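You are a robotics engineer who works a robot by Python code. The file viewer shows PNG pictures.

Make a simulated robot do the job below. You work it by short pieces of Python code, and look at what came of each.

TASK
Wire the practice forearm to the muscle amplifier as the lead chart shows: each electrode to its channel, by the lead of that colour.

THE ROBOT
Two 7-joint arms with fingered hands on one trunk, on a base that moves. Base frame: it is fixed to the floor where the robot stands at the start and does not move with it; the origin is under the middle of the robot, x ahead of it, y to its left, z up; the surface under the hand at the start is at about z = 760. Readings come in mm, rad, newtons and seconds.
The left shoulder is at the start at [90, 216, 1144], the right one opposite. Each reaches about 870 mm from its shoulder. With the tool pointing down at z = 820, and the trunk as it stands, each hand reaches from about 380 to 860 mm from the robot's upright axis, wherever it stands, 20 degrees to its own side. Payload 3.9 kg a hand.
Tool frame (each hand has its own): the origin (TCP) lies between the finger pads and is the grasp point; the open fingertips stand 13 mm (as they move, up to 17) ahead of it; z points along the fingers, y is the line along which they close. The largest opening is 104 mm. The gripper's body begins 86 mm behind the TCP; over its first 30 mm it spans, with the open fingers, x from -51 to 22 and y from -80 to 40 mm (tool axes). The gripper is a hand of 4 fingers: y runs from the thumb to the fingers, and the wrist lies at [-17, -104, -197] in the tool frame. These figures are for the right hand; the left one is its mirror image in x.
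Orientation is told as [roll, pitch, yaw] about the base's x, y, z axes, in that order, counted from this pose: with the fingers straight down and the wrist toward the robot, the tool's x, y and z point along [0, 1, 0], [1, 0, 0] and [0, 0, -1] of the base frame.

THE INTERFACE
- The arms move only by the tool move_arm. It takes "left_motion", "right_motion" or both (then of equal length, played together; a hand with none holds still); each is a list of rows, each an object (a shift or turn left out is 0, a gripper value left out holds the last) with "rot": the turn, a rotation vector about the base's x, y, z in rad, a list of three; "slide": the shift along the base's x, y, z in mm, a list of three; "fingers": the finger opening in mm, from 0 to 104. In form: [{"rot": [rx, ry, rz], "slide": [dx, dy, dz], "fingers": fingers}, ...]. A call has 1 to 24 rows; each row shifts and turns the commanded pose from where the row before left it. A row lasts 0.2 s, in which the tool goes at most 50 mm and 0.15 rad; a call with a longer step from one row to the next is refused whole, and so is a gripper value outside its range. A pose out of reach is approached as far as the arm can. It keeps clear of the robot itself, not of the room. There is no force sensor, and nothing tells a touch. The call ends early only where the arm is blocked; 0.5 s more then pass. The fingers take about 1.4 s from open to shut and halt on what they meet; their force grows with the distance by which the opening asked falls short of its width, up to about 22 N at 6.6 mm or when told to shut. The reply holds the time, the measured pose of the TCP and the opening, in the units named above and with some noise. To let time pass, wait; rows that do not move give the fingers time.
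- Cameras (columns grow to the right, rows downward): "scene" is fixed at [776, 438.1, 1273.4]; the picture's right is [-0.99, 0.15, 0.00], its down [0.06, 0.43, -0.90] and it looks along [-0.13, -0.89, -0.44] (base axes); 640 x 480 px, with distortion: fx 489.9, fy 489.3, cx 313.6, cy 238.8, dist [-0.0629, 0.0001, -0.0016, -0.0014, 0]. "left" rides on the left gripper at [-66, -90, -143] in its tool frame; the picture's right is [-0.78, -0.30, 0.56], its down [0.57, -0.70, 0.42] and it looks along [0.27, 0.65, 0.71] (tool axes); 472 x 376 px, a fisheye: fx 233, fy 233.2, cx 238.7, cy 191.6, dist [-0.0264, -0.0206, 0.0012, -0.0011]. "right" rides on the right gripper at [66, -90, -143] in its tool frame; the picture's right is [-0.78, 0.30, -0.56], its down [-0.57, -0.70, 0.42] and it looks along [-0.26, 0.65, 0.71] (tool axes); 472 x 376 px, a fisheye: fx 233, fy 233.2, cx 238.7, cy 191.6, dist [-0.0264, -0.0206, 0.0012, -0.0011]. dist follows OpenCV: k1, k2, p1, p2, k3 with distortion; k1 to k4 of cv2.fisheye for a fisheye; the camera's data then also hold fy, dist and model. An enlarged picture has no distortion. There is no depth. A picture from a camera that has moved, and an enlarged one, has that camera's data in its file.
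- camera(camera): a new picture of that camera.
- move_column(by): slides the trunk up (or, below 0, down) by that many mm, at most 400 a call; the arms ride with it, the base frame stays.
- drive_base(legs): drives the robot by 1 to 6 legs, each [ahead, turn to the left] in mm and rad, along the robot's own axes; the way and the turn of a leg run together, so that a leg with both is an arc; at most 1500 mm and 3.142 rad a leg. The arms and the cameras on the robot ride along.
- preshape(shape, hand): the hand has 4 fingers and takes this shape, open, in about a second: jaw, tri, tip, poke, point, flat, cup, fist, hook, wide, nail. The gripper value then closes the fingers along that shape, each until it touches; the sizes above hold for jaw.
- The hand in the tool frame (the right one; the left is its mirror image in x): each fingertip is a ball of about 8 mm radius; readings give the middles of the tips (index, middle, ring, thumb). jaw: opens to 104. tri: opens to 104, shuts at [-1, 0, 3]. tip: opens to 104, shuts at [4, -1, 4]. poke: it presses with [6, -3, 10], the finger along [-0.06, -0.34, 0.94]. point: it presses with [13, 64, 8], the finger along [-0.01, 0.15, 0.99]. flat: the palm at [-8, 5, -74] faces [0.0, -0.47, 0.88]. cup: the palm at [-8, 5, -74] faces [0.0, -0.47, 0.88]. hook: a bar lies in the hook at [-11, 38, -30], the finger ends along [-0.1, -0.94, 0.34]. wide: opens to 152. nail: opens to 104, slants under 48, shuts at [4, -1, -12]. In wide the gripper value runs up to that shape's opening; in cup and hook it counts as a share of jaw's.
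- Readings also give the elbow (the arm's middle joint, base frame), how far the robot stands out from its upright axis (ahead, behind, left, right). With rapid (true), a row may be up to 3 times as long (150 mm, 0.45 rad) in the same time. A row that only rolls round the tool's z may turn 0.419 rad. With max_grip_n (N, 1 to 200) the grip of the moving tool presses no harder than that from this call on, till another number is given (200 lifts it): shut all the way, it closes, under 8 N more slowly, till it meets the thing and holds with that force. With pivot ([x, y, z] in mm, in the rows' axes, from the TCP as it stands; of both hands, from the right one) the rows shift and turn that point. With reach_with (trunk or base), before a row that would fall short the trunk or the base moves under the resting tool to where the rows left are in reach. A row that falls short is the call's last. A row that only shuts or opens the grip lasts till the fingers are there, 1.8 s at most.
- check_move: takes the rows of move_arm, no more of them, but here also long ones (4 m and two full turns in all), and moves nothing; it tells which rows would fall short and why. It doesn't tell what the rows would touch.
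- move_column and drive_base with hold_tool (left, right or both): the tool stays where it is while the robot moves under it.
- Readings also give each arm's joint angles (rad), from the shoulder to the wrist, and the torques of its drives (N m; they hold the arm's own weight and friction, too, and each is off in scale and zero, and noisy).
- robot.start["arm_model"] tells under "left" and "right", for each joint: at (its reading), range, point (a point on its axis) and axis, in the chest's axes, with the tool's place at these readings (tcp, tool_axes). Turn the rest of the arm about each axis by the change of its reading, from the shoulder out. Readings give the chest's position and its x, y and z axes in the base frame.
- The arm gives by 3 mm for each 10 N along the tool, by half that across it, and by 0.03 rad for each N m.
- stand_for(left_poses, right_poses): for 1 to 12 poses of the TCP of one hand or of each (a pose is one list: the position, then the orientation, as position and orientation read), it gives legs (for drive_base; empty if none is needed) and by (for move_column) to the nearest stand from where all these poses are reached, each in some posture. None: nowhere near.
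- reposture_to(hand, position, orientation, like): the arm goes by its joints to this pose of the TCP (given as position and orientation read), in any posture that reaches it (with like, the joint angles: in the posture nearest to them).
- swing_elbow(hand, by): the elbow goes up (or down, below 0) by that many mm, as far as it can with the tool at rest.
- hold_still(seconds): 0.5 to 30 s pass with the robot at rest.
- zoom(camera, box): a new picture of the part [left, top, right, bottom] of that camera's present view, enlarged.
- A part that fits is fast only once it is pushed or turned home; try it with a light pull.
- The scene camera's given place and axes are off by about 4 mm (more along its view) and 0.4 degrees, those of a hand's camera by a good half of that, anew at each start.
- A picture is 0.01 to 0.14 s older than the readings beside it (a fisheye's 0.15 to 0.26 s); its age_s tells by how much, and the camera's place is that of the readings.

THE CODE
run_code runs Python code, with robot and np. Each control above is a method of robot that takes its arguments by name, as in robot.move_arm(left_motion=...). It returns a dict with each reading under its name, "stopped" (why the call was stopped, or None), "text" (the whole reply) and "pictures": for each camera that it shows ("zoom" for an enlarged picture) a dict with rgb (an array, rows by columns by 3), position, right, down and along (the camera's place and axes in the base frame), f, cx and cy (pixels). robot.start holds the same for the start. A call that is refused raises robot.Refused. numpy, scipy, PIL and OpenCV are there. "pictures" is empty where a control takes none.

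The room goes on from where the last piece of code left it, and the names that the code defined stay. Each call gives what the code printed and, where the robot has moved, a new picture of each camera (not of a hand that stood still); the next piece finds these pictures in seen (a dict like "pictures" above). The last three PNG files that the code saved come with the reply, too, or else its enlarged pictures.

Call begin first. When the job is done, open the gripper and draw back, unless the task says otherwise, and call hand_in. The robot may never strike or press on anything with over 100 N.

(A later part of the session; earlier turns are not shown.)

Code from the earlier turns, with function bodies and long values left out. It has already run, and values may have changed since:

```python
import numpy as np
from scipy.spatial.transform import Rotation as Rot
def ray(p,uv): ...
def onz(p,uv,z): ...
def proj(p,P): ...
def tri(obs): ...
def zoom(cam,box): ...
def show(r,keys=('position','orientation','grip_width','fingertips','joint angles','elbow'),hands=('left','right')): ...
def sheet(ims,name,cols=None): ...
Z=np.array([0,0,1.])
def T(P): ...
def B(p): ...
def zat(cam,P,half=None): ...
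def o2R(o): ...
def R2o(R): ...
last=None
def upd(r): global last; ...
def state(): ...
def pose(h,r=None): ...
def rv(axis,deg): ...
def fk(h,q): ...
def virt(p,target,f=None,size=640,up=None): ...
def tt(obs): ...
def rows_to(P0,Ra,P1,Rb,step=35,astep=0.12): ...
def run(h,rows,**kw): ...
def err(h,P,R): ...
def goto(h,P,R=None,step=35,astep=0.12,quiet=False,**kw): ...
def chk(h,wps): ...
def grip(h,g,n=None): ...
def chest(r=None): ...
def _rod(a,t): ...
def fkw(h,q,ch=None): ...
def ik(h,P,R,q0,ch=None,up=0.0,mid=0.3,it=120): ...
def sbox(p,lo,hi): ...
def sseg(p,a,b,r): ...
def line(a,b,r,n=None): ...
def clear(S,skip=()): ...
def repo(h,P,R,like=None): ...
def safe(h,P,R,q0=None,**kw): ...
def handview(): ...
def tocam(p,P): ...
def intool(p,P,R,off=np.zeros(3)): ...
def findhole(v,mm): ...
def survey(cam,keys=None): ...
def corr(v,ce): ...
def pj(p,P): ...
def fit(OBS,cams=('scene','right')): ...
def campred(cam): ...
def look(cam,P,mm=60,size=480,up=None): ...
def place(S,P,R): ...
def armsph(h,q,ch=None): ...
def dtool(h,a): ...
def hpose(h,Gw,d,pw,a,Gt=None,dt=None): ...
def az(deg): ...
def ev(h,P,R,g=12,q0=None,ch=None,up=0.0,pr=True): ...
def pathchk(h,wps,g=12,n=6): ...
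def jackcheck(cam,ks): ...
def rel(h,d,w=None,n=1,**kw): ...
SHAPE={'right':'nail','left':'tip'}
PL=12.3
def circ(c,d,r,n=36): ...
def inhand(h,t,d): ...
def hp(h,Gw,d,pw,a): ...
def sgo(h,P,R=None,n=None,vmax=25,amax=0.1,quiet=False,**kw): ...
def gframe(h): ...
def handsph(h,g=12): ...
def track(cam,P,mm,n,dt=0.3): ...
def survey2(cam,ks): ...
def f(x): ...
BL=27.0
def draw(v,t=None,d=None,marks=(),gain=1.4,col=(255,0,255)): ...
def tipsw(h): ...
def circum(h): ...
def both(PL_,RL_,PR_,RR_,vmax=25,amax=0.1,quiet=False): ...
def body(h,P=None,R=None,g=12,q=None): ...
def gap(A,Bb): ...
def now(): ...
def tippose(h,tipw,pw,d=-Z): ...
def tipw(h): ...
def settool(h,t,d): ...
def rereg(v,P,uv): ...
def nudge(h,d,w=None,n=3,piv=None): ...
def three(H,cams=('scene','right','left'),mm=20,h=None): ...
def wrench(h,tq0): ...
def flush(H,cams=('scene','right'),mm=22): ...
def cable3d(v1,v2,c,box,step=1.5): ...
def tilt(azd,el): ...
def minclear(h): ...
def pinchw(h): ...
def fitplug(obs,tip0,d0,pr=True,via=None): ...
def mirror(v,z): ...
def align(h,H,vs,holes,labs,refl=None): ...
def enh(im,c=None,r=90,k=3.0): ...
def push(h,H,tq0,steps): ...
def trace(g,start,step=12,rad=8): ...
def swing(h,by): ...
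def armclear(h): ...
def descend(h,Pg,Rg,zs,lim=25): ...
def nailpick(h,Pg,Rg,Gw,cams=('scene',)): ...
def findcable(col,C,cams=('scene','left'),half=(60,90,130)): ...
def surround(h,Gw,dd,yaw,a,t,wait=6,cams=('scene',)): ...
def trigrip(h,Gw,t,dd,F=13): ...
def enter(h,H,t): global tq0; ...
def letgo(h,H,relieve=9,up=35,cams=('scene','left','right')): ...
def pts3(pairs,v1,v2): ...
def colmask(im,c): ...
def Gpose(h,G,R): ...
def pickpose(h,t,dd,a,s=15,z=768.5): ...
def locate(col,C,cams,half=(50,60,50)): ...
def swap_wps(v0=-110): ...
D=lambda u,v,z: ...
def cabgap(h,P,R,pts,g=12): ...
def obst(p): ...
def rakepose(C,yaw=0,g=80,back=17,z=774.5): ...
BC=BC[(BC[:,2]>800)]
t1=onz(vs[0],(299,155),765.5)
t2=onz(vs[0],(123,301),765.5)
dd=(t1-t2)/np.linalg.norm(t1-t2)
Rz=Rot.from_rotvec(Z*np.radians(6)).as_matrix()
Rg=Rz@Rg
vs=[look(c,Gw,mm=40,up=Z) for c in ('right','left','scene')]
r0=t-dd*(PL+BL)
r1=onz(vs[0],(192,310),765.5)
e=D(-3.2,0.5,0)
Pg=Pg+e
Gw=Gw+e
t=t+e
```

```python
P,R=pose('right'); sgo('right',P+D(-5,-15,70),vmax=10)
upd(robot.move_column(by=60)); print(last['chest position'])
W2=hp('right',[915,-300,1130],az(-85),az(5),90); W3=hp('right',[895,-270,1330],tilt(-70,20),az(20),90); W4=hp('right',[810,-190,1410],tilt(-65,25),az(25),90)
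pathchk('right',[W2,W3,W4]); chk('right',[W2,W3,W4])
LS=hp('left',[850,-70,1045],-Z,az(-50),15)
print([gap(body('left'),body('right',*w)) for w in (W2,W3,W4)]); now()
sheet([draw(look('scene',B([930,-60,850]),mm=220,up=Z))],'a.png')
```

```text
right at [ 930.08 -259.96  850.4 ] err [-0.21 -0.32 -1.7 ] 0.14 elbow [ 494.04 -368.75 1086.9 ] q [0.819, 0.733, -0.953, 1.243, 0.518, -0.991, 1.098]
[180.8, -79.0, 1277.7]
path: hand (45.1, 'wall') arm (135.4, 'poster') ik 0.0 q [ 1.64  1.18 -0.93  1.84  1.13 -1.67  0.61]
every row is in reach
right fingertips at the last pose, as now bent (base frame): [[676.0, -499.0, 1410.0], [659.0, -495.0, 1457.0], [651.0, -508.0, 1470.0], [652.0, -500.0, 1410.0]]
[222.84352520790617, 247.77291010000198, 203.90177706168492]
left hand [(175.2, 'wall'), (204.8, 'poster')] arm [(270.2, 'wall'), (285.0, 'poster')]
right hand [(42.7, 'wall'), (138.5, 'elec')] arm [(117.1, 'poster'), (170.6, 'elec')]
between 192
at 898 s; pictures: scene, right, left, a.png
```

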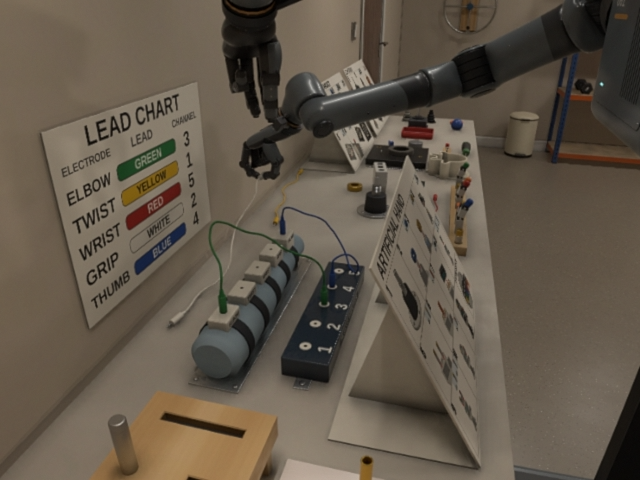

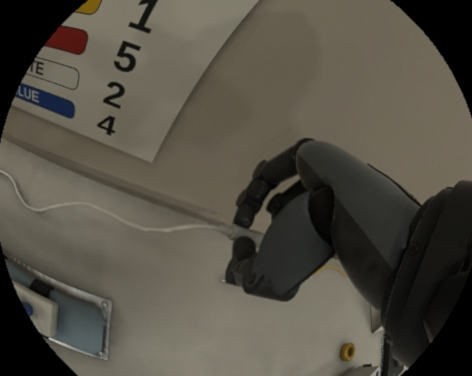

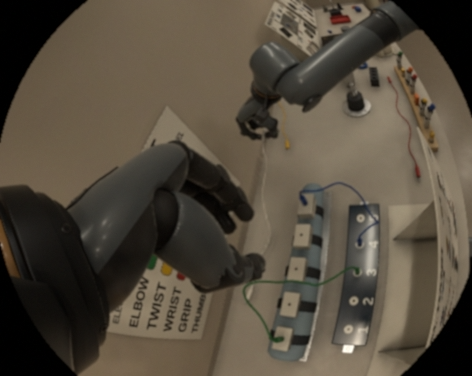

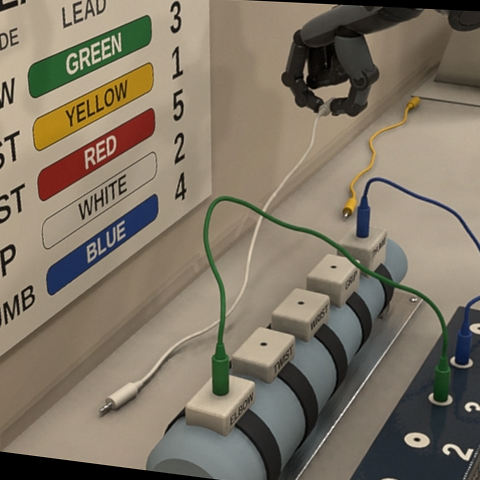

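```python
W2=hp('right',[920,-265,1130],az(-85),az(5),90); W3=hp('right',[895,-255,1330],tilt(-70,20),az(20),90)
sgo('right',*W2,vmax=18); ims=[draw(look('scene',B([930,-150,900]),mm=220,up=Z))]
sgo('right',*W3,vmax=15); ims+=[draw(look('scene',B([900,-200,1000]),mm=220,up=Z))]
sgo('right',*W4,vmax=10)
grip('left',30,200); pathchk('left',[LS],30); sgo('left',*LS); upd(robot.hold_still(seconds=20)); now()
ims+=[draw(look(c,B([783,-156,1030]),mm=90,up=Z)) for c in ('scene','left')]
sheet(ims,'a.png',2); print(last['right_fingertips'])
```

```text
right at [ 920.48 -268.67 1117.5 ] err [ 0.29 -0.78 -0.64] 0.29 elbow [ 498.15 -406.6  1222.7 ] q [0.997, 0.972, -0.773, 1.546, 0.826, -1.3, 0.888]
right at [ 898.47 -263.61 1319.1 ] err [-0.14  0.54  0.09] 0.4 elbow [ 517.93 -394.94 1313.9 ] q [1.342, 1.023, -0.752, 1.573, 0.899, -1.56, 0.487]
right at [ 815.62 -198.05 1400.5 ] err [-1.2  -0.52 -0.51] 0.31 elbow [ 514.7 -388.6 1350.4] q [1.485, 1.035, -0.707, 1.806, 0.974, -1.803, 0.531]
left grip 30.1 [[-8.2, 23.4, 4.2], [10.8, 23.5, 3.5], [30.1, -6.7, -53.6], [-0.1, -22.9, 2.9]]
path: hand (104.4, 'wall') arm (193.7, 'wall') ik 0.0 q [ 1.63  0.6  -1.6   1.28  2.06 -0.66  0.01]
left at [ 847.69  -69.41 1048.6 ] err [1.21 0.44 0.38] 0.62 elbow [ 567.07  255.88 1352.7 ] q [1.74, 0.581, -1.761, 1.267, 2.257, -0.597, -0.066]
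left hand [(104.8, 'wall'), (182.9, 'elec')] arm [(190.1, 'wall'), (245.8, 'poster')]
right hand [(167.9, 'wall'), (417.0, 'poster')] arm [(325.1, 'poster'), (332.0, 'wall')]
between 194
[[7.7, 6.8, -10.7], [-11.1, -1.8, -57.6], [-29.9, -4.4, -64.6], [0.4, -14.7, -13.1]]
at 936 s; pictures: scene, right, left, a.png
```

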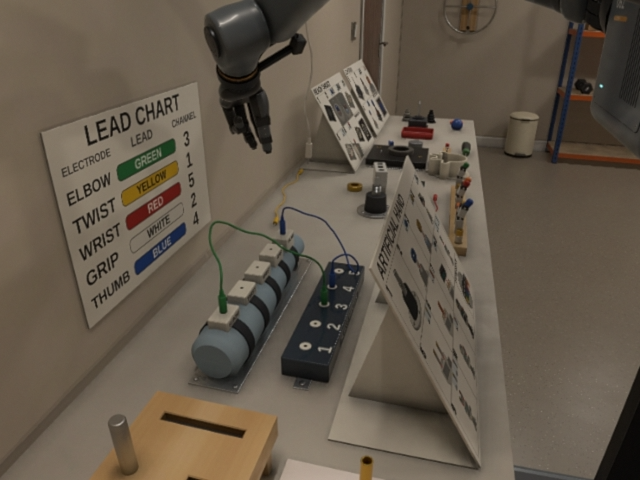

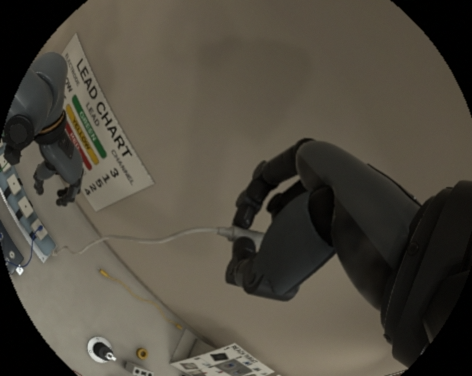

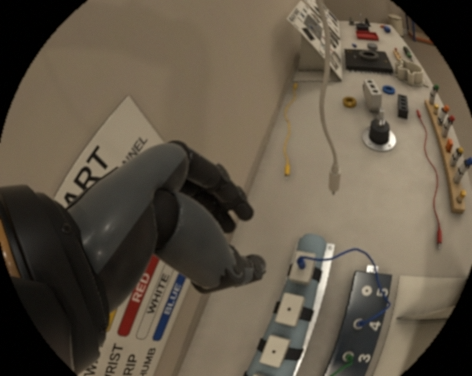

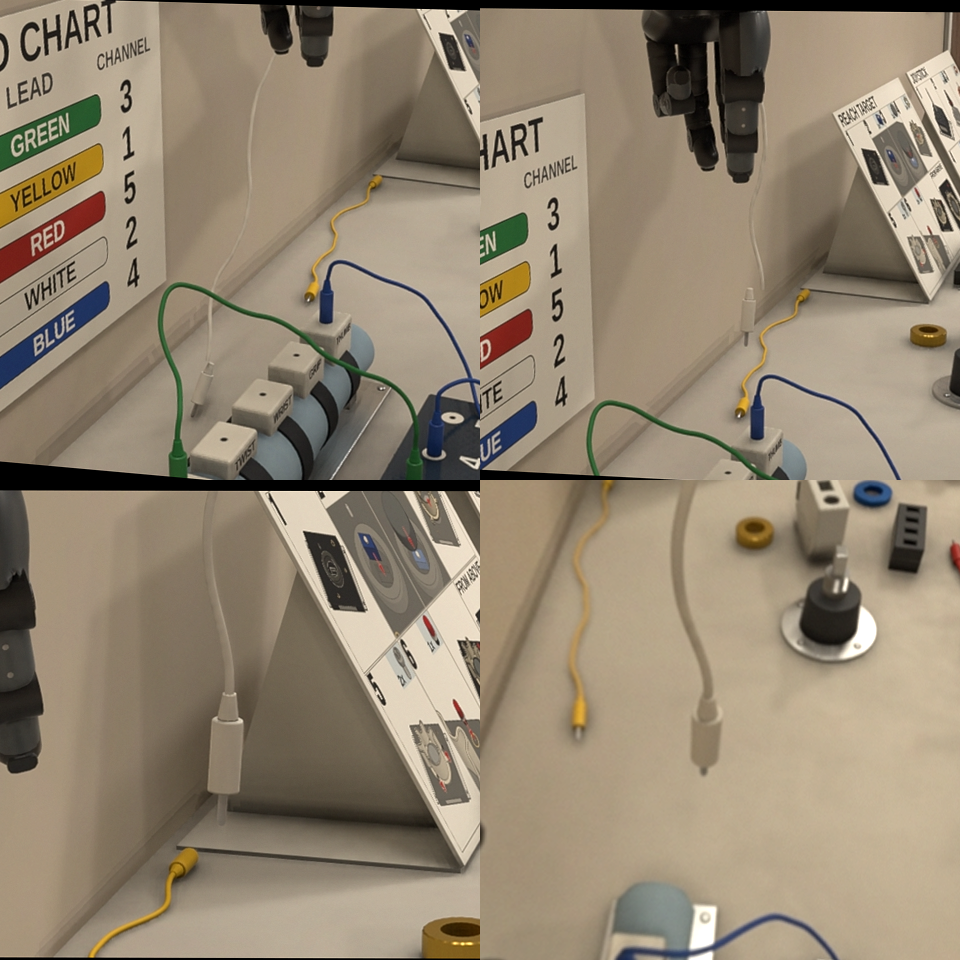

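```python
upd(robot.hold_still(seconds=8))
v0=[look(c,B([783,-156,1030]),mm=90,up=Z) for c in ('scene','left')]
C,e=tri([(v0[0],(226,275)),(v0[1],(226,258))]); print(T(C),e)
vs=[look(c,C,mm=40,up=Z) for c in ('scene','left')]
sheet([draw(v) for v in vs],'a.png')
```

```text
[ 788.83 -157.63 1015.46] [0.12 0.12]
at 944 s; pictures: scene, a.png
```

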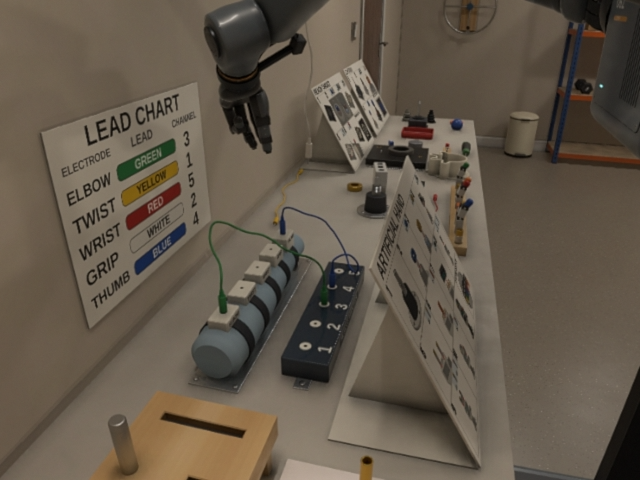

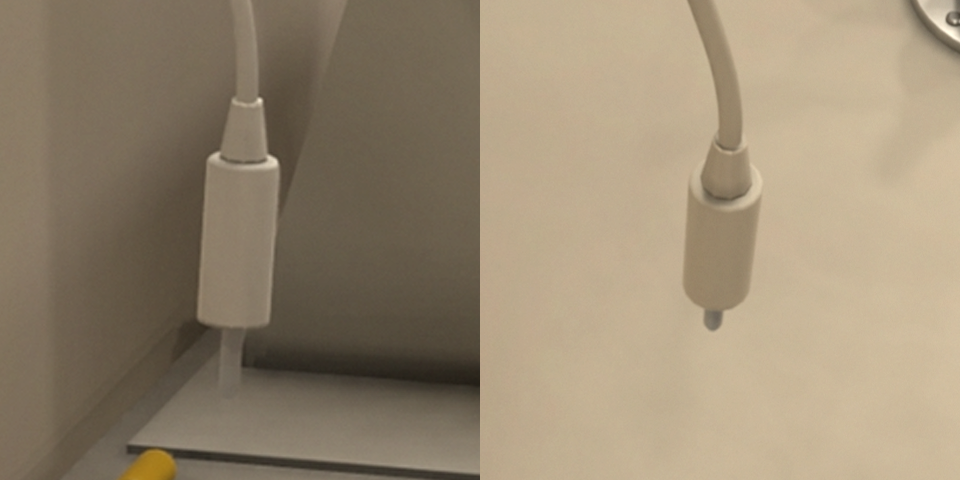

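```python
t,dd=fitplug([(vs[0],{'tip':(230,388),'face':(234,321),'rear':(243,161),'relief':(247,101)}),(vs[1],{'tip':(233,321),'face':(237,284),'rear':(246,184),'relief':(251,145)})],C-Z*25,-Z)
Gw=t-dd*(PL+19)
vs=surround('left',Gw,dd,-50,22,t)
```

```text
fit res [ 0.3 -0.   0.2 -0.4  0.3  0.1  0.2  0.3 -0.2  0.2 -0.2 -0.1 -0.1  0.2 -0.3 -0.1] tip [ 790.4  -157.92  989.43] dir [ 0.05  0.03 -1.  ] 
path: hand (109.3, 'wall') arm (173.6, 'poster') ik 0.0 q [ 1.59  0.5  -1.6   1.42  1.8  -0.54  0.37]
left at [ 818.15 -131.59 1036.4 ] err [ 0.4  -0.35  0.24] 0.22 elbow [ 571.06  228.46 1345.5 ] q [1.747, 0.48, -1.77, 1.276, 2.265, -0.51, 0.031]
left at [ 789.34 -156.74 1024.6 ] err [-1.59 -0.73  0.04] 0.32 elbow [ 568.41  213.63 1361.9 ] q [1.81, 0.443, -1.857, 1.377, 2.231, -0.387, 0.166]
left hand [(160.2, 'elec'), (161.2, 'wall')] arm [(182.2, 'poster'), (254.4, 'wall')]
right hand [(167.7, 'wall'), (416.4, 'poster')] arm [(324.1, 'poster'), (332.4, 'wall')]
between 185
at 954 s; pictures: scene, left, a.png
```

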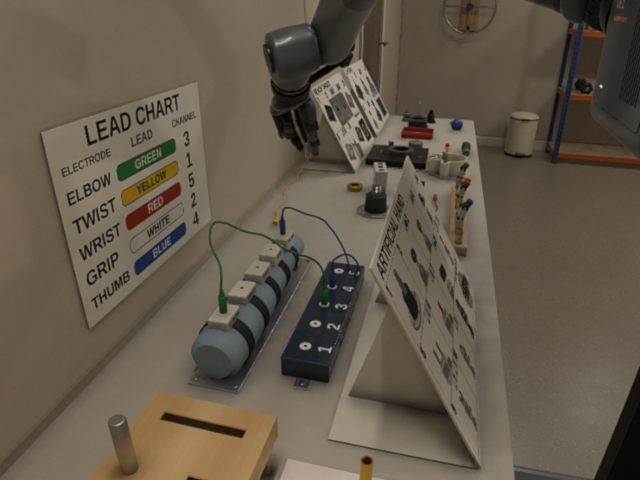

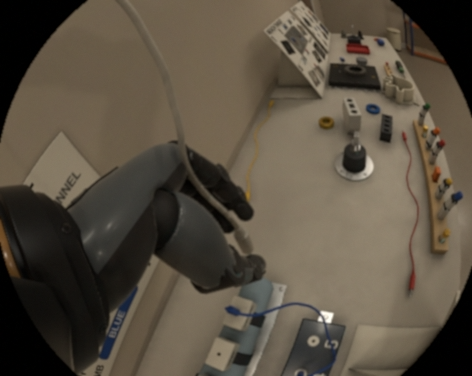

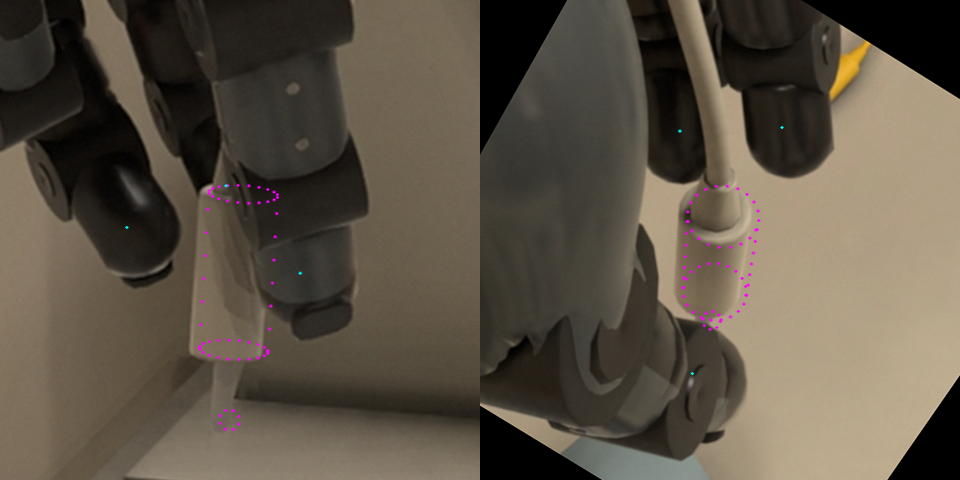

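```python
P,R=pose('left'); xi=R@gframe('left')[3]
nudge('left',-xi*1.6); upd(robot.hold_still(seconds=6))
vs=[look(c,Gw,mm=40,up=Z) for c in ('scene','left')]
pre=[draw(v,t,dd,tipsw('left')) for v in vs]
ims=trigrip('left',Gw,t,dd); sheet(pre+ims,'a.png',2)
```

```text
moved [ 0.93 -0.14  0.4 ] asked [ 1.17  0.97 -0.51]
left grip 3.6 [[-7.6, 4.0, 3.9], [10.7, 8.2, 3.8], [29.5, -7.5, -59.2], [0.5, -13.3, 1.7]]
left grip 2.5 [[-6.9, -0.1, 2.1], [11.4, 8.8, 4.9], [30.4, -4.0, -63.9], [-0.6, -9.7, 1.8]]
[[-7.4, -0.6, 2.5], [11.6, 8.4, 4.9], [30.4, -4.0, -63.9], [-0.6, -9.7, 1.8]] (array([3.67, 0.58]), np.float64(11.134414773721845), array([-174.,   45., -113.]))
at 967 s; pictures: scene, left, a.png
```

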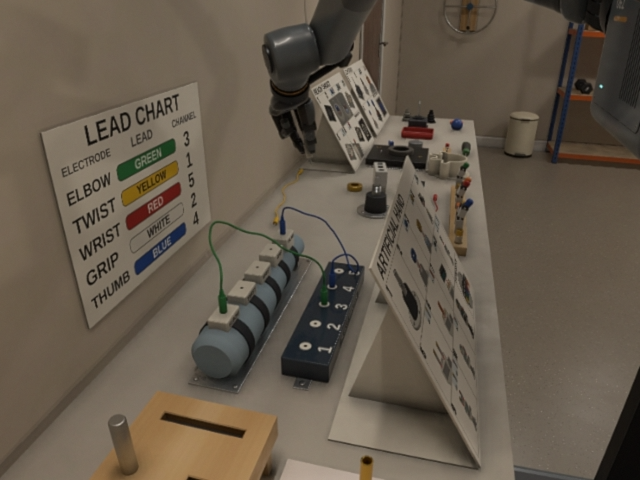

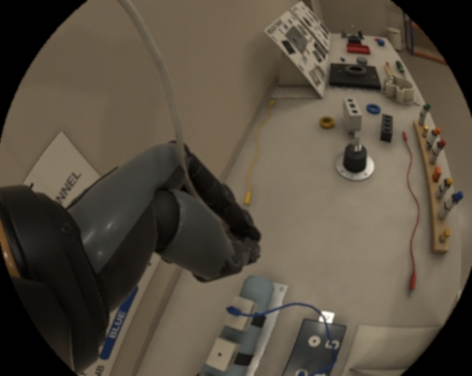

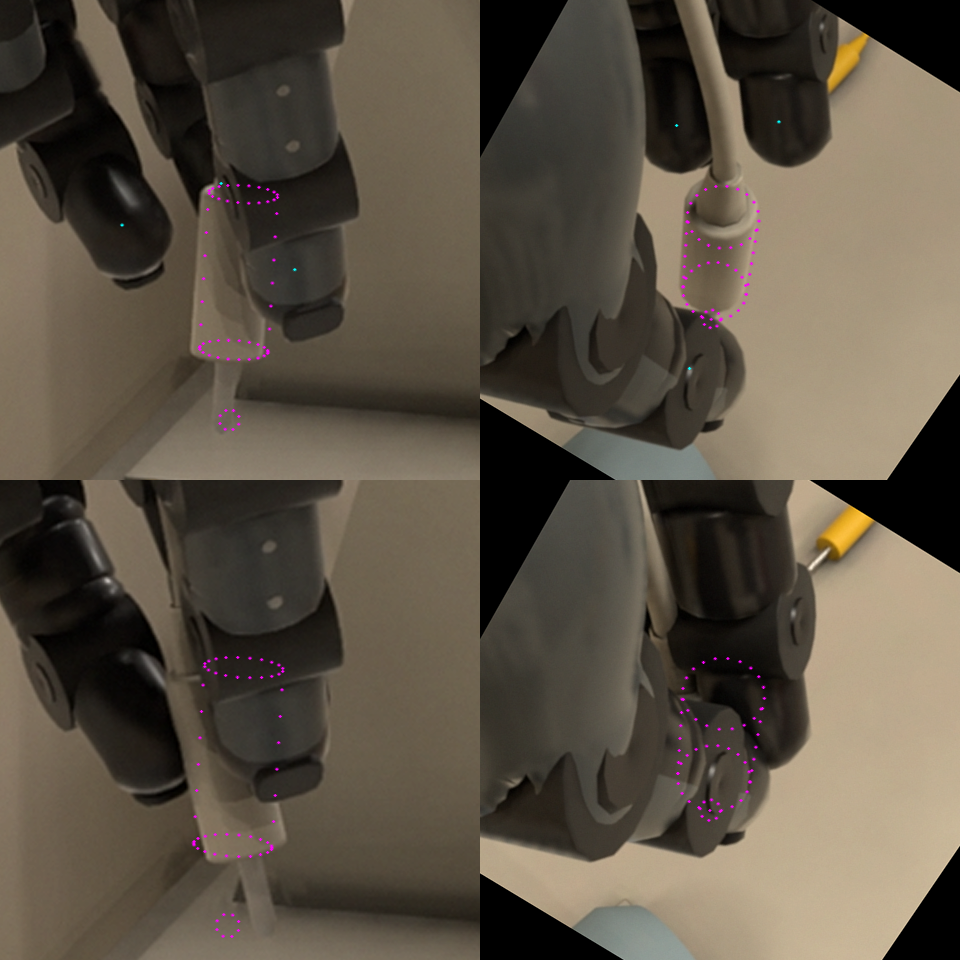

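```python
grip('left',30,200); nudge('left',-xi*1.7); upd(robot.hold_still(seconds=25))
vs=[look(c,Gw,mm=40,up=Z) for c in ('scene','left')]
sheet([draw(v,t,dd,tipsw('left')) for v in vs],'a.png')
```

```text
left grip 31.1 [[-8.9, 23.2, 4.1], [11.3, 23.5, 3.8], [29.7, -7.5, -53.9], [0.3, -24.5, 2.7]]
moved [-0.32  0.73 -1.1 ] asked [ 1.24  1.03 -0.54]
at 994 s; pictures: scene, left, a.png
```

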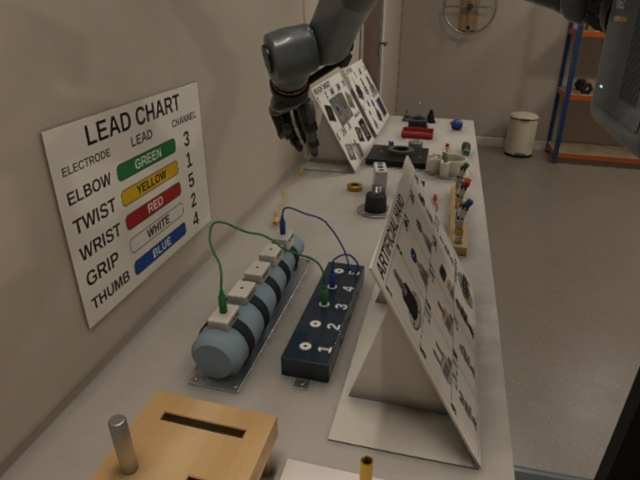

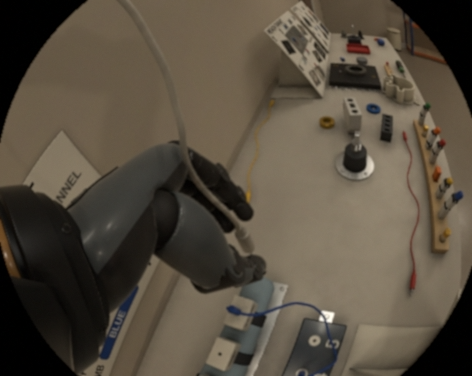

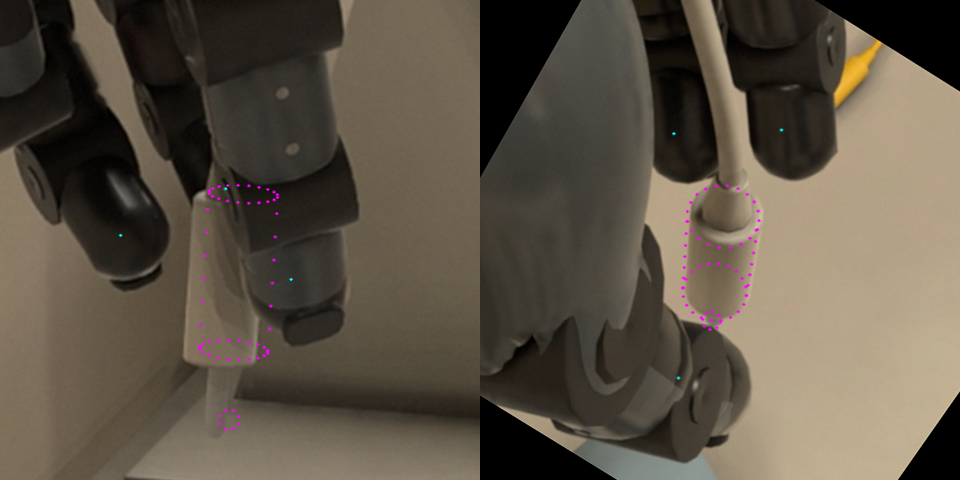

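```python
nudge('left',-xi*2.5); upd(robot.hold_still(seconds=8))
vs2=[look(c,Gw,mm=40,up=Z) for c in ('scene','left')]
sheet([draw(v,t,dd,tipsw('left')) for v in vs2]+[draw(look('right',Gw+Z*60,mm=70,up=Z))],'a.png')
```

```text
moved [ 2.01  0.89 -0.9 ] asked [ 1.83  1.51 -0.79]
at 1004 s; pictures: scene, left, a.png
```

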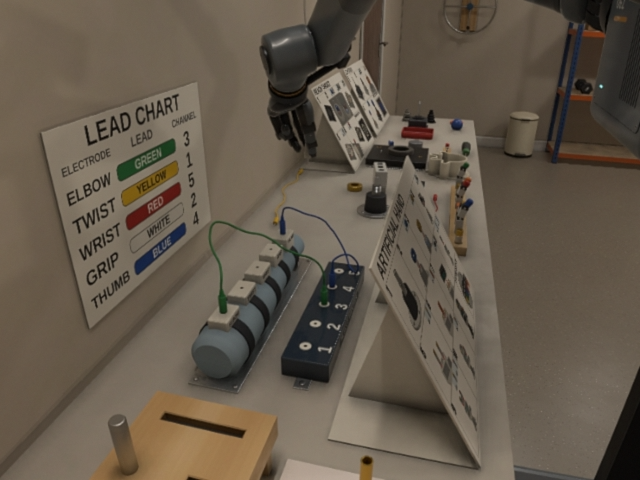

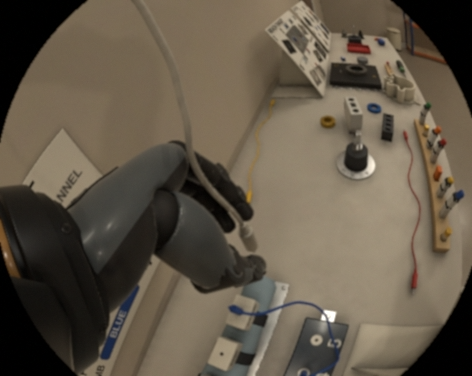

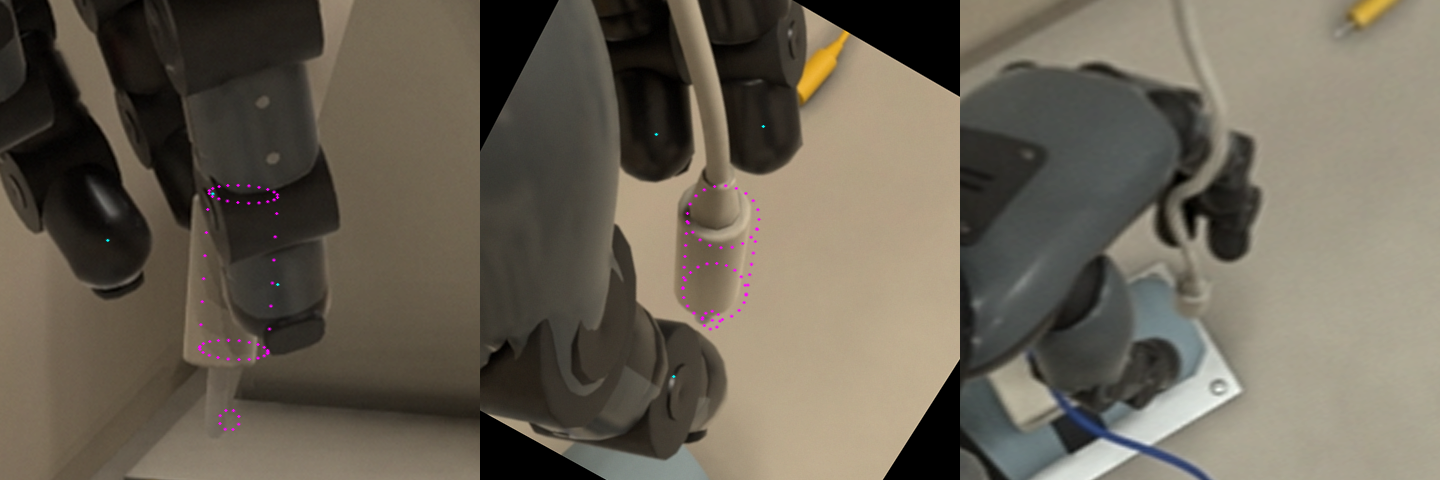

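```python
nudge('left',xi*0.9); upd(robot.hold_still(seconds=2))
ims=trigrip('left',Gw,t,dd); sheet(ims,'a.png',2)
```

```text
moved [-0.03 -1.43  1.3 ] asked [-0.66 -0.54  0.29]
left grip 5.9 [[-8.3, 14.2, 3.7], [10.8, 4.0, 2.9], [30.3, -6.7, -57.5], [-0.5, -7.9, 2.5]]
left grip 2.9 [[-8.0, 13.4, 4.1], [10.0, -0.1, 1.0], [29.9, -3.8, -64.0], [1.3, -7.5, 2.2]]
[[-8.0, 13.4, 4.1], [10.5, 1.7, 2.0], [30.5, -3.8, -65.0], [-0.6, -8.7, 2.8]] (array([-1.43,  3.31]), np.float64(12.039341969039825), array([123.,  -8., -86.]))
at 1013 s; pictures: scene, left, a.png
```

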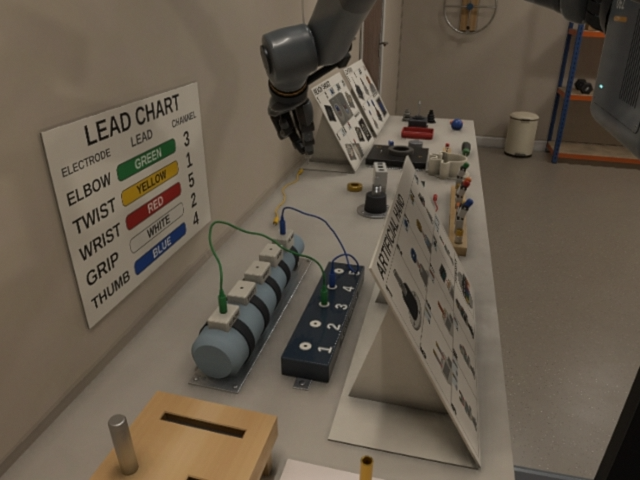

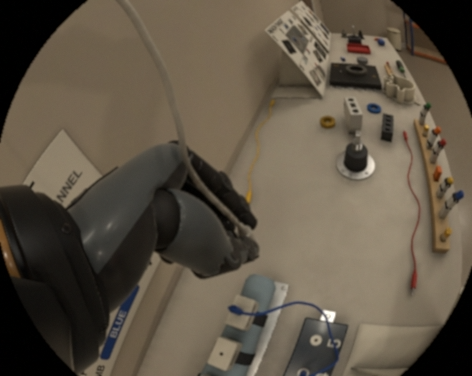

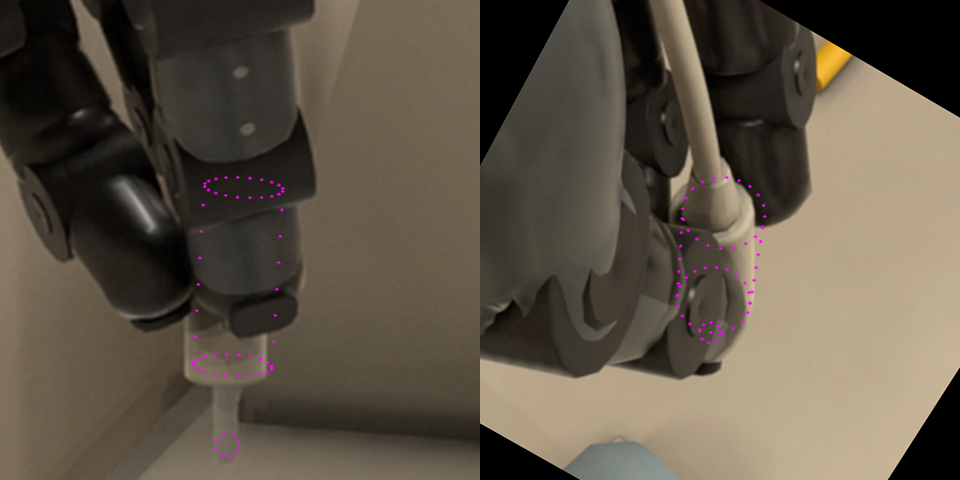

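```python
L1,L2,R1_,R2_,R3_=swap_wps()
print([round(gap(body('left',*a),body('right',*b))) for a,b in ((L1,R1_),(L2,R2_),(L2,R3_))])
both(*L1,*R1_); ims=[draw(look('scene',B([790,-200,1180]),mm=220,up=Z))]
both(*L2,*R2_); sgo('right',*R3_,vmax=15); upd(robot.hold_still(seconds=2))
ims+=[draw(look('scene',B([780,-130,1120]),mm=160,up=Z)),draw(look('right',B([770,-140,1070]),mm=90,up=Z))]
sheet(ims,'a.png'); print(last['left_fingertips'],last['right_fingertips']); now()
```

```text
[175, 209, 207]
left at [ 797.94 -107.05 1133.2 ] err [ 0.43 -2.35  0.69] 0.52 elbow [ 529.46  225.65 1465.6 ] q [2.147, 0.585, -2.0, 1.578, 2.192, -0.445, 0.286]
right at [ 789.55 -342.29 1227.4 ] err [ 1.7   0.5  -1.13] 0.17 elbow [ 387.9  -489.47 1266.6 ] q [0.651, 1.382, -0.187, 1.84, 1.501, -1.367, 0.431]
left at [ 799.06 -110.82 1288.9 ] err [-0.94  1.2  -0.1 ] 0.32 elbow [ 496.83  231.28 1502.6 ] q [2.3, 0.651, -1.834, 1.438, 2.262, -0.785, 0.211]
right at [ 767.67 -251.18 1068.1 ] err [-0.79 -1.24  0.68] 0.37 elbow [ 380.37 -462.19 1150.7 ] q [0.365, 1.033, -0.14, 1.663, 1.841, -1.229, 0.414]
right at [ 750.7  -144.69 1018.4 ] err [ 0.5   0.87 -0.11] 0.46 elbow [ 381.45 -411.56 1084.6 ] q [0.304, 0.761, -0.208, 1.606, 1.955, -1.136, 0.445]
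[[-8.0, 11.8, 4.3], [11.6, 0.5, 2.2], [30.5, -3.8, -65.0], [0.4, -8.9, 2.8]] [[7.8, 6.6, -11.0], [-11.1, -1.8, -57.6], [-29.9, -4.4, -64.6], [-0.2, -13.5, -13.9]]
left hand [(170.5, 'wall'), (325.8, 'poster')] arm [(292.2, 'wall'), (362.3, 'poster')]
right hand [(115.6, 'poster'), (120.9, 'elec')] arm [(180.7, 'rack'), (185.2, 'poster')]
between 205
at 1024 s; pictures: scene, right, left, a.png
```

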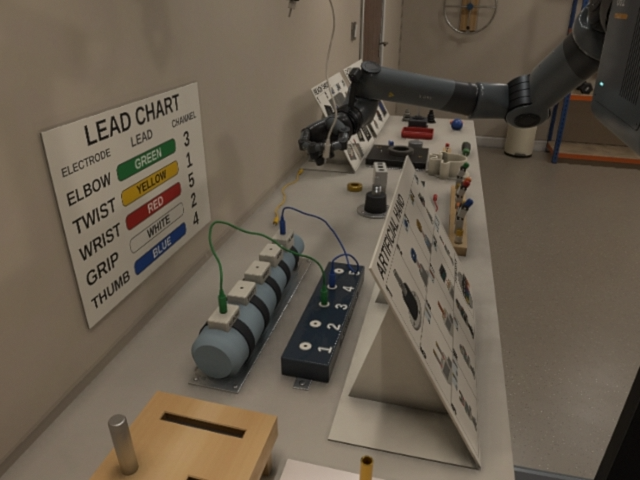

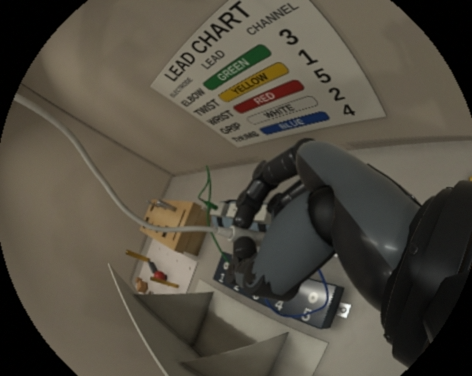

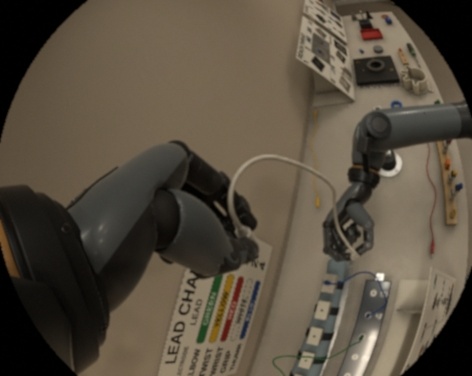

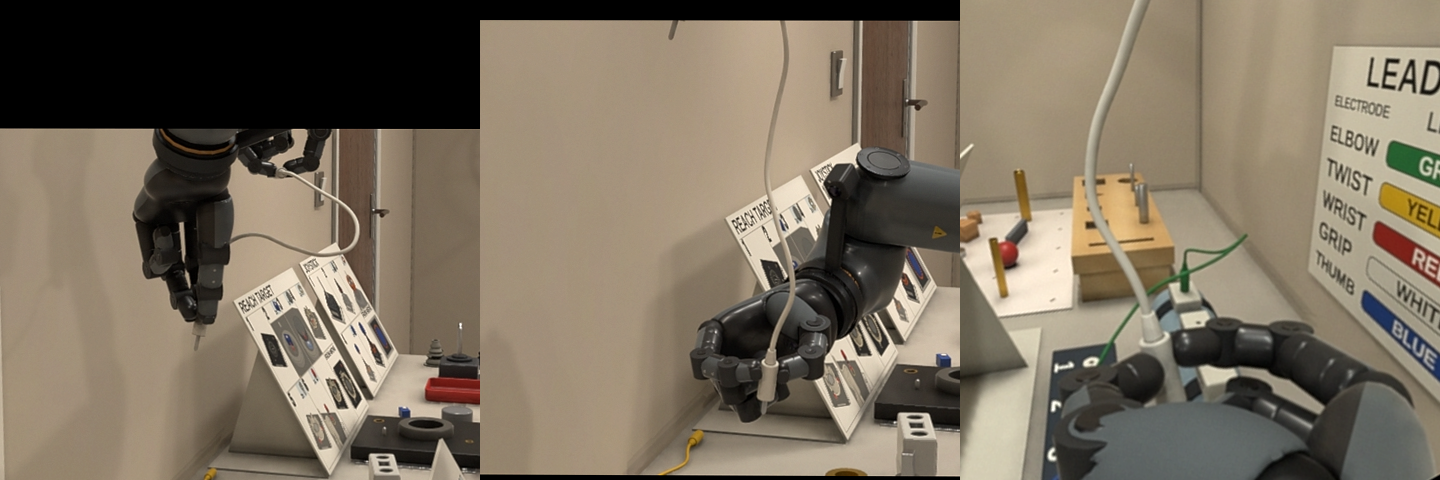

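```python
sgo('right',*hp('right',[776,-148,985],tilt(-65,-80),az(25),90),vmax=8); upd(robot.hold_still(seconds=1))
ims=[draw(look('scene',B([780,-130,1120]),mm=160,up=Z))]
grip('right',45,200); upd(robot.hold_still(seconds=1))
P,R=pose('right'); back=-(R@gframe('right')[2]); back[2]=0; back/=np.linalg.norm(back)
pathchk('right',[(P+back*80+Z*10,R)],45); sgo('right',P+back*80+Z*10,vmax=12)
ims+=[draw(look('scene',B([780,-140,1000]),mm=120,up=Z))]
sheet(ims,'a.png')
```

```text
right at [ 770.79 -137.7   979.3 ] err [ 0.41  0.88 -1.01] 0.1 elbow [ 403.57 -384.88 1076.4 ] q [0.374, 0.668, -0.248, 1.421, 1.934, -1.159, 0.333]
right grip 44.8 [[9.8, 29.1, -11.7], [-11.6, -3.7, -45.8], [-30.6, -7.6, -54.5], [-0.3, -31.7, -13.0]]
path: hand (88.1, 'elec') arm (163.9, 'rack') ik 0.0 q [ 0.53  0.67 -0.16  1.1   1.95 -1.37  0.22]
right at [ 805.29 -209.59  988.9 ] err [-0.6  -0.46  0.4 ] 0.11 elbow [ 440.17 -386.35 1104.2 ] q [0.531, 0.684, -0.178, 1.1, 1.977, -1.353, 0.211]
at 1033 s; pictures: scene, right, a.png
```

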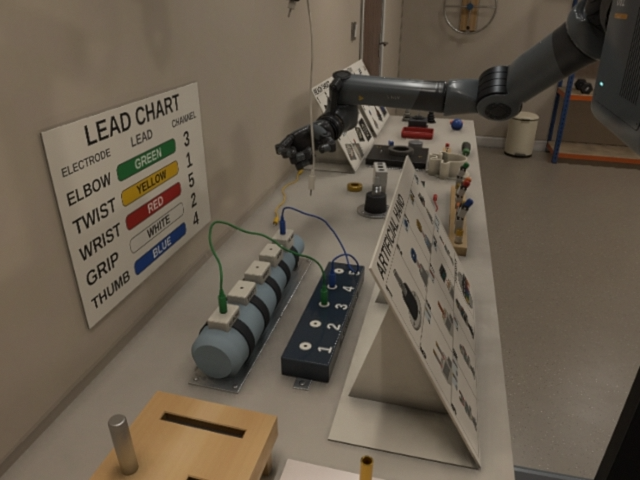

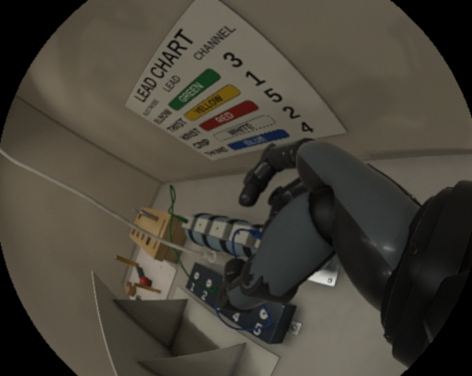

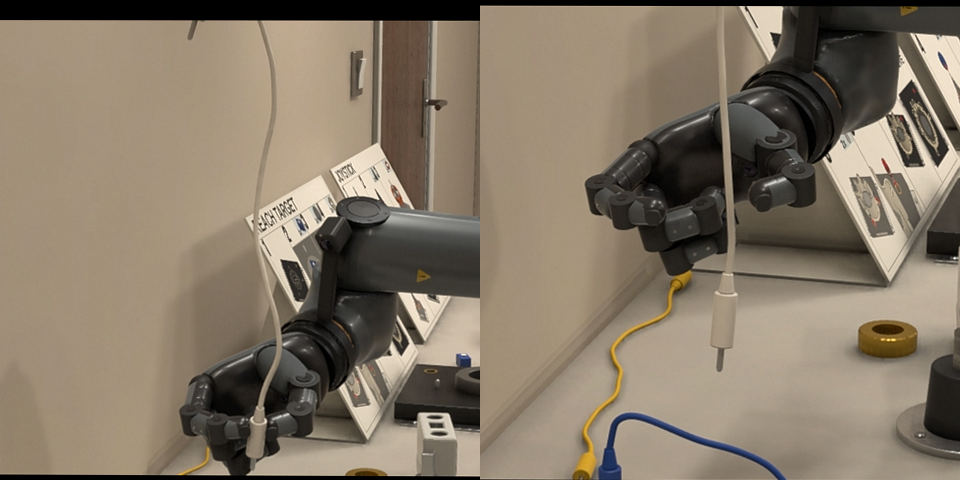

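```python
P,R=pose('right'); S0=(P+D(15,-40,40),R); sgo('right',*S0,vmax=15)
upd(robot.preshape(shape='tri',hand='right')); SHAPE['right']='tri'; grip('right',30,200)
S1=hp('right',[858,-215,1005],-Z,az(60),15); w,e=pathchk('right',[S1],30)
sgo('right',*S1); upd(robot.hold_still(seconds=20)); now()
vs=[look(c,B([778,-140,955]),mm=45,up=Z) for c in ('scene','right')]
sheet([draw(v) for v in vs],'a.png')
```

```text
right at [ 821.15 -248.82 1028.3 ] err [-0.86 -0.76  0.6 ] 0.0 elbow [ 457.92 -393.4  1127.7 ] q [0.627, 0.735, -0.14, 0.988, 1.993, -1.456, 0.22]
right grip 28.9 [[8.8, 23.9, 3.7], [-10.9, 22.2, 4.1], [-30.6, -7.6, -54.5], [-0.1, -23.1, 3.8]]
path: hand (91.0, 'wall') arm (122.3, 'wall') ik 0.0 q [ 0.9   0.72 -0.48  1.11  1.56 -1.44 -0.66]
right at [ 856.57 -215.85 1007.8 ] err [ 0.53 -0.36  1.18] 0.46 elbow [ 511.04 -363.67 1173.3 ] q [0.888, 0.714, -0.449, 1.121, 1.55, -1.457, -0.653]
left hand [(170.5, 'wall'), (325.7, 'poster')] arm [(290.6, 'wall'), (360.6, 'poster')]
right hand [(94.1, 'wall'), (160.4, 'elec')] arm [(137.5, 'wall'), (207.8, 'poster')]
between 118
at 1063 s; pictures: scene, right, a.png
```

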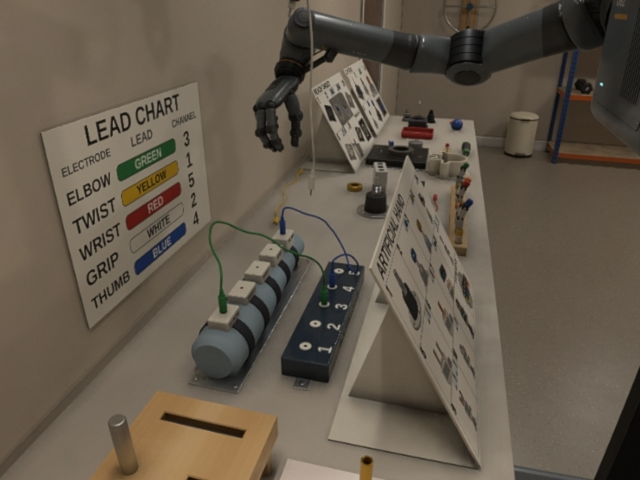

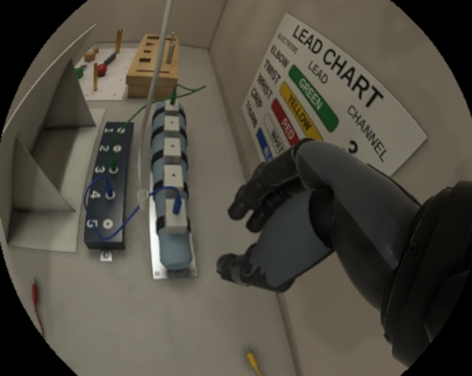

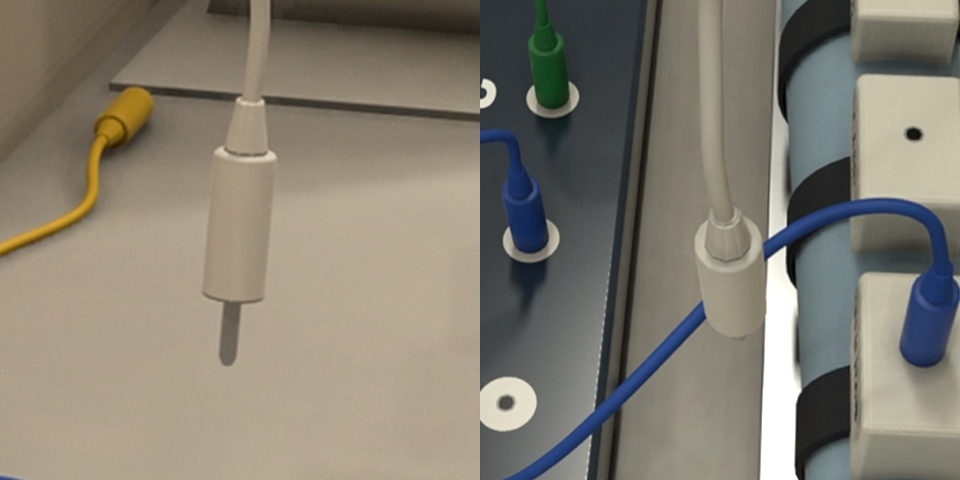

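```python
t,dd=fitplug([(vs[0],{'tip':(228,357),'face':(234,294),'rear':(246,155),'relief':(251,103)}),(vs[1],{'tip':(259,330),'rear':(248,243),'relief':(244,215)})],B([778,-140,932]),-Z)
Gw=t-dd*(PL+19); xi=hpose('right',Gw,dd,az(60),22)[1]@gframe('right')[3]
vs=surround('right',Gw-xi*1.8,dd,60,22,t,wait=8); P,R=pose('right'); print('plug in tool',R.T@(Gw-P))
```

```text
fit res [-0.2 -0.1 -0.2 -0.  -0.1  0.  -0.2  0.1 -0.3  0.  -0.2 -0.1 -0.1  0.1] tip [ 781.82 -144.46  929.56] dir [ 0.05  0.13 -0.99] 
path: hand (97.2, 'elec') arm (142.2, 'wall') ik 0.0 q [ 0.62  0.77 -0.47  1.47  1.69 -1.28 -0.54]
right at [ 816.38 -168.76  976.2 ] err [ 0.27 -0.44 -0.62] 0.27 elbow [ 478.95 -367.96 1134.3 ] q [0.716, 0.681, -0.384, 1.272, 1.635, -1.396, -0.616]
right at [ 780.13 -153.69  963.5 ] err [0.81 2.52 0.08] 0.12 elbow [ 450.64 -381.85 1114.7 ] q [0.59, 0.724, -0.4, 1.473, 1.637, -1.328, -0.539]
left hand [(170.5, 'wall'), (325.7, 'poster')] arm [(290.7, 'wall'), (360.3, 'poster')]
right hand [(97.1, 'elec'), (110.1, 'arm')] arm [(168.0, 'poster'), (203.8, 'rack')]
between 133
plug in tool [1.11 3.97 4.75]
at 1074 s; pictures: scene, right, a.png
```

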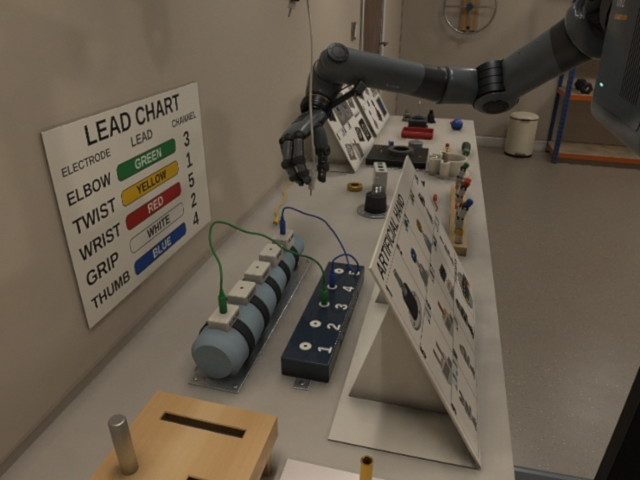

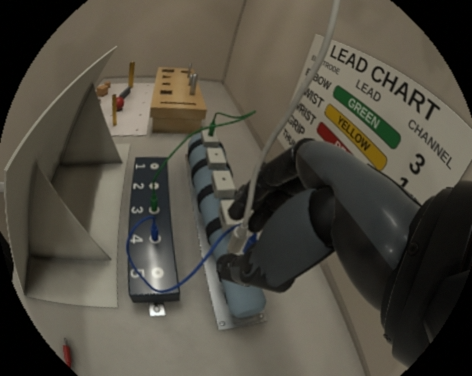

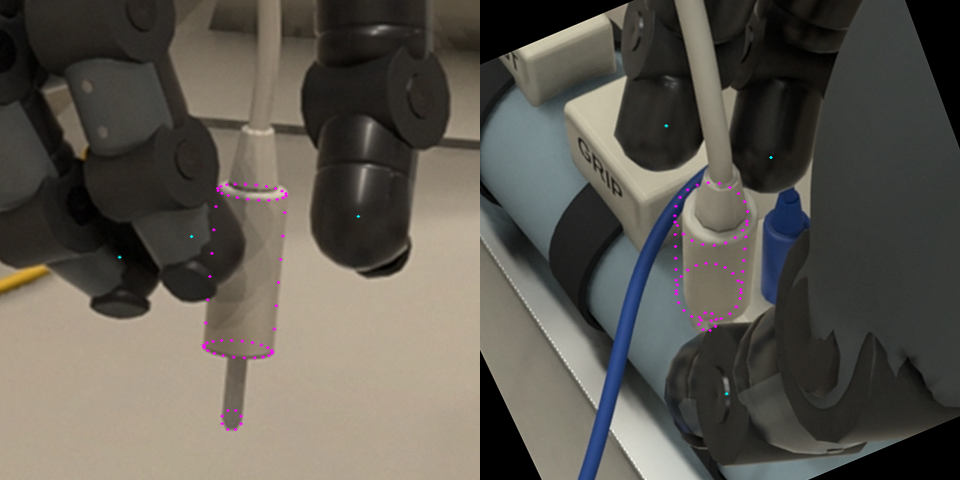

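```python
P,R=pose('right'); xi=R@gframe('right')[3]
nudge('right',-xi*2.0); upd(robot.hold_still(seconds=4))
vs=[look(c,Gw,mm=40,up=Z) for c in ('scene','right')]
pre=[draw(v,t,dd,tipsw('right')) for v in vs]
ims=trigrip('right',Gw,t,dd); sheet(pre+ims,'a.png',2)
```

```text
moved [ 1.03 -0.09 -0.5 ] asked [ 1.64 -0.83 -0.78]
right grip 2.1 [[7.3, 8.3, 5.1], [-11.2, 6.8, 3.5], [-30.1, -7.6, -55.7], [0.3, -14.3, 3.2]]
right grip 2.8 [[7.3, 8.3, 5.1], [-11.2, 6.8, 3.5], [-30.2, -4.8, -62.9], [0.5, -13.1, 3.6]]
[[7.3, 8.3, 5.1], [-11.2, 6.8, 3.5], [-30.1, -4.6, -64.7], [0.5, -13.1, 3.6]] (array([-1.28, -0.76]), np.float64(12.472090668346398), array([ 47., 143., -82.]))
at 1085 s; pictures: scene, right, a.png
```

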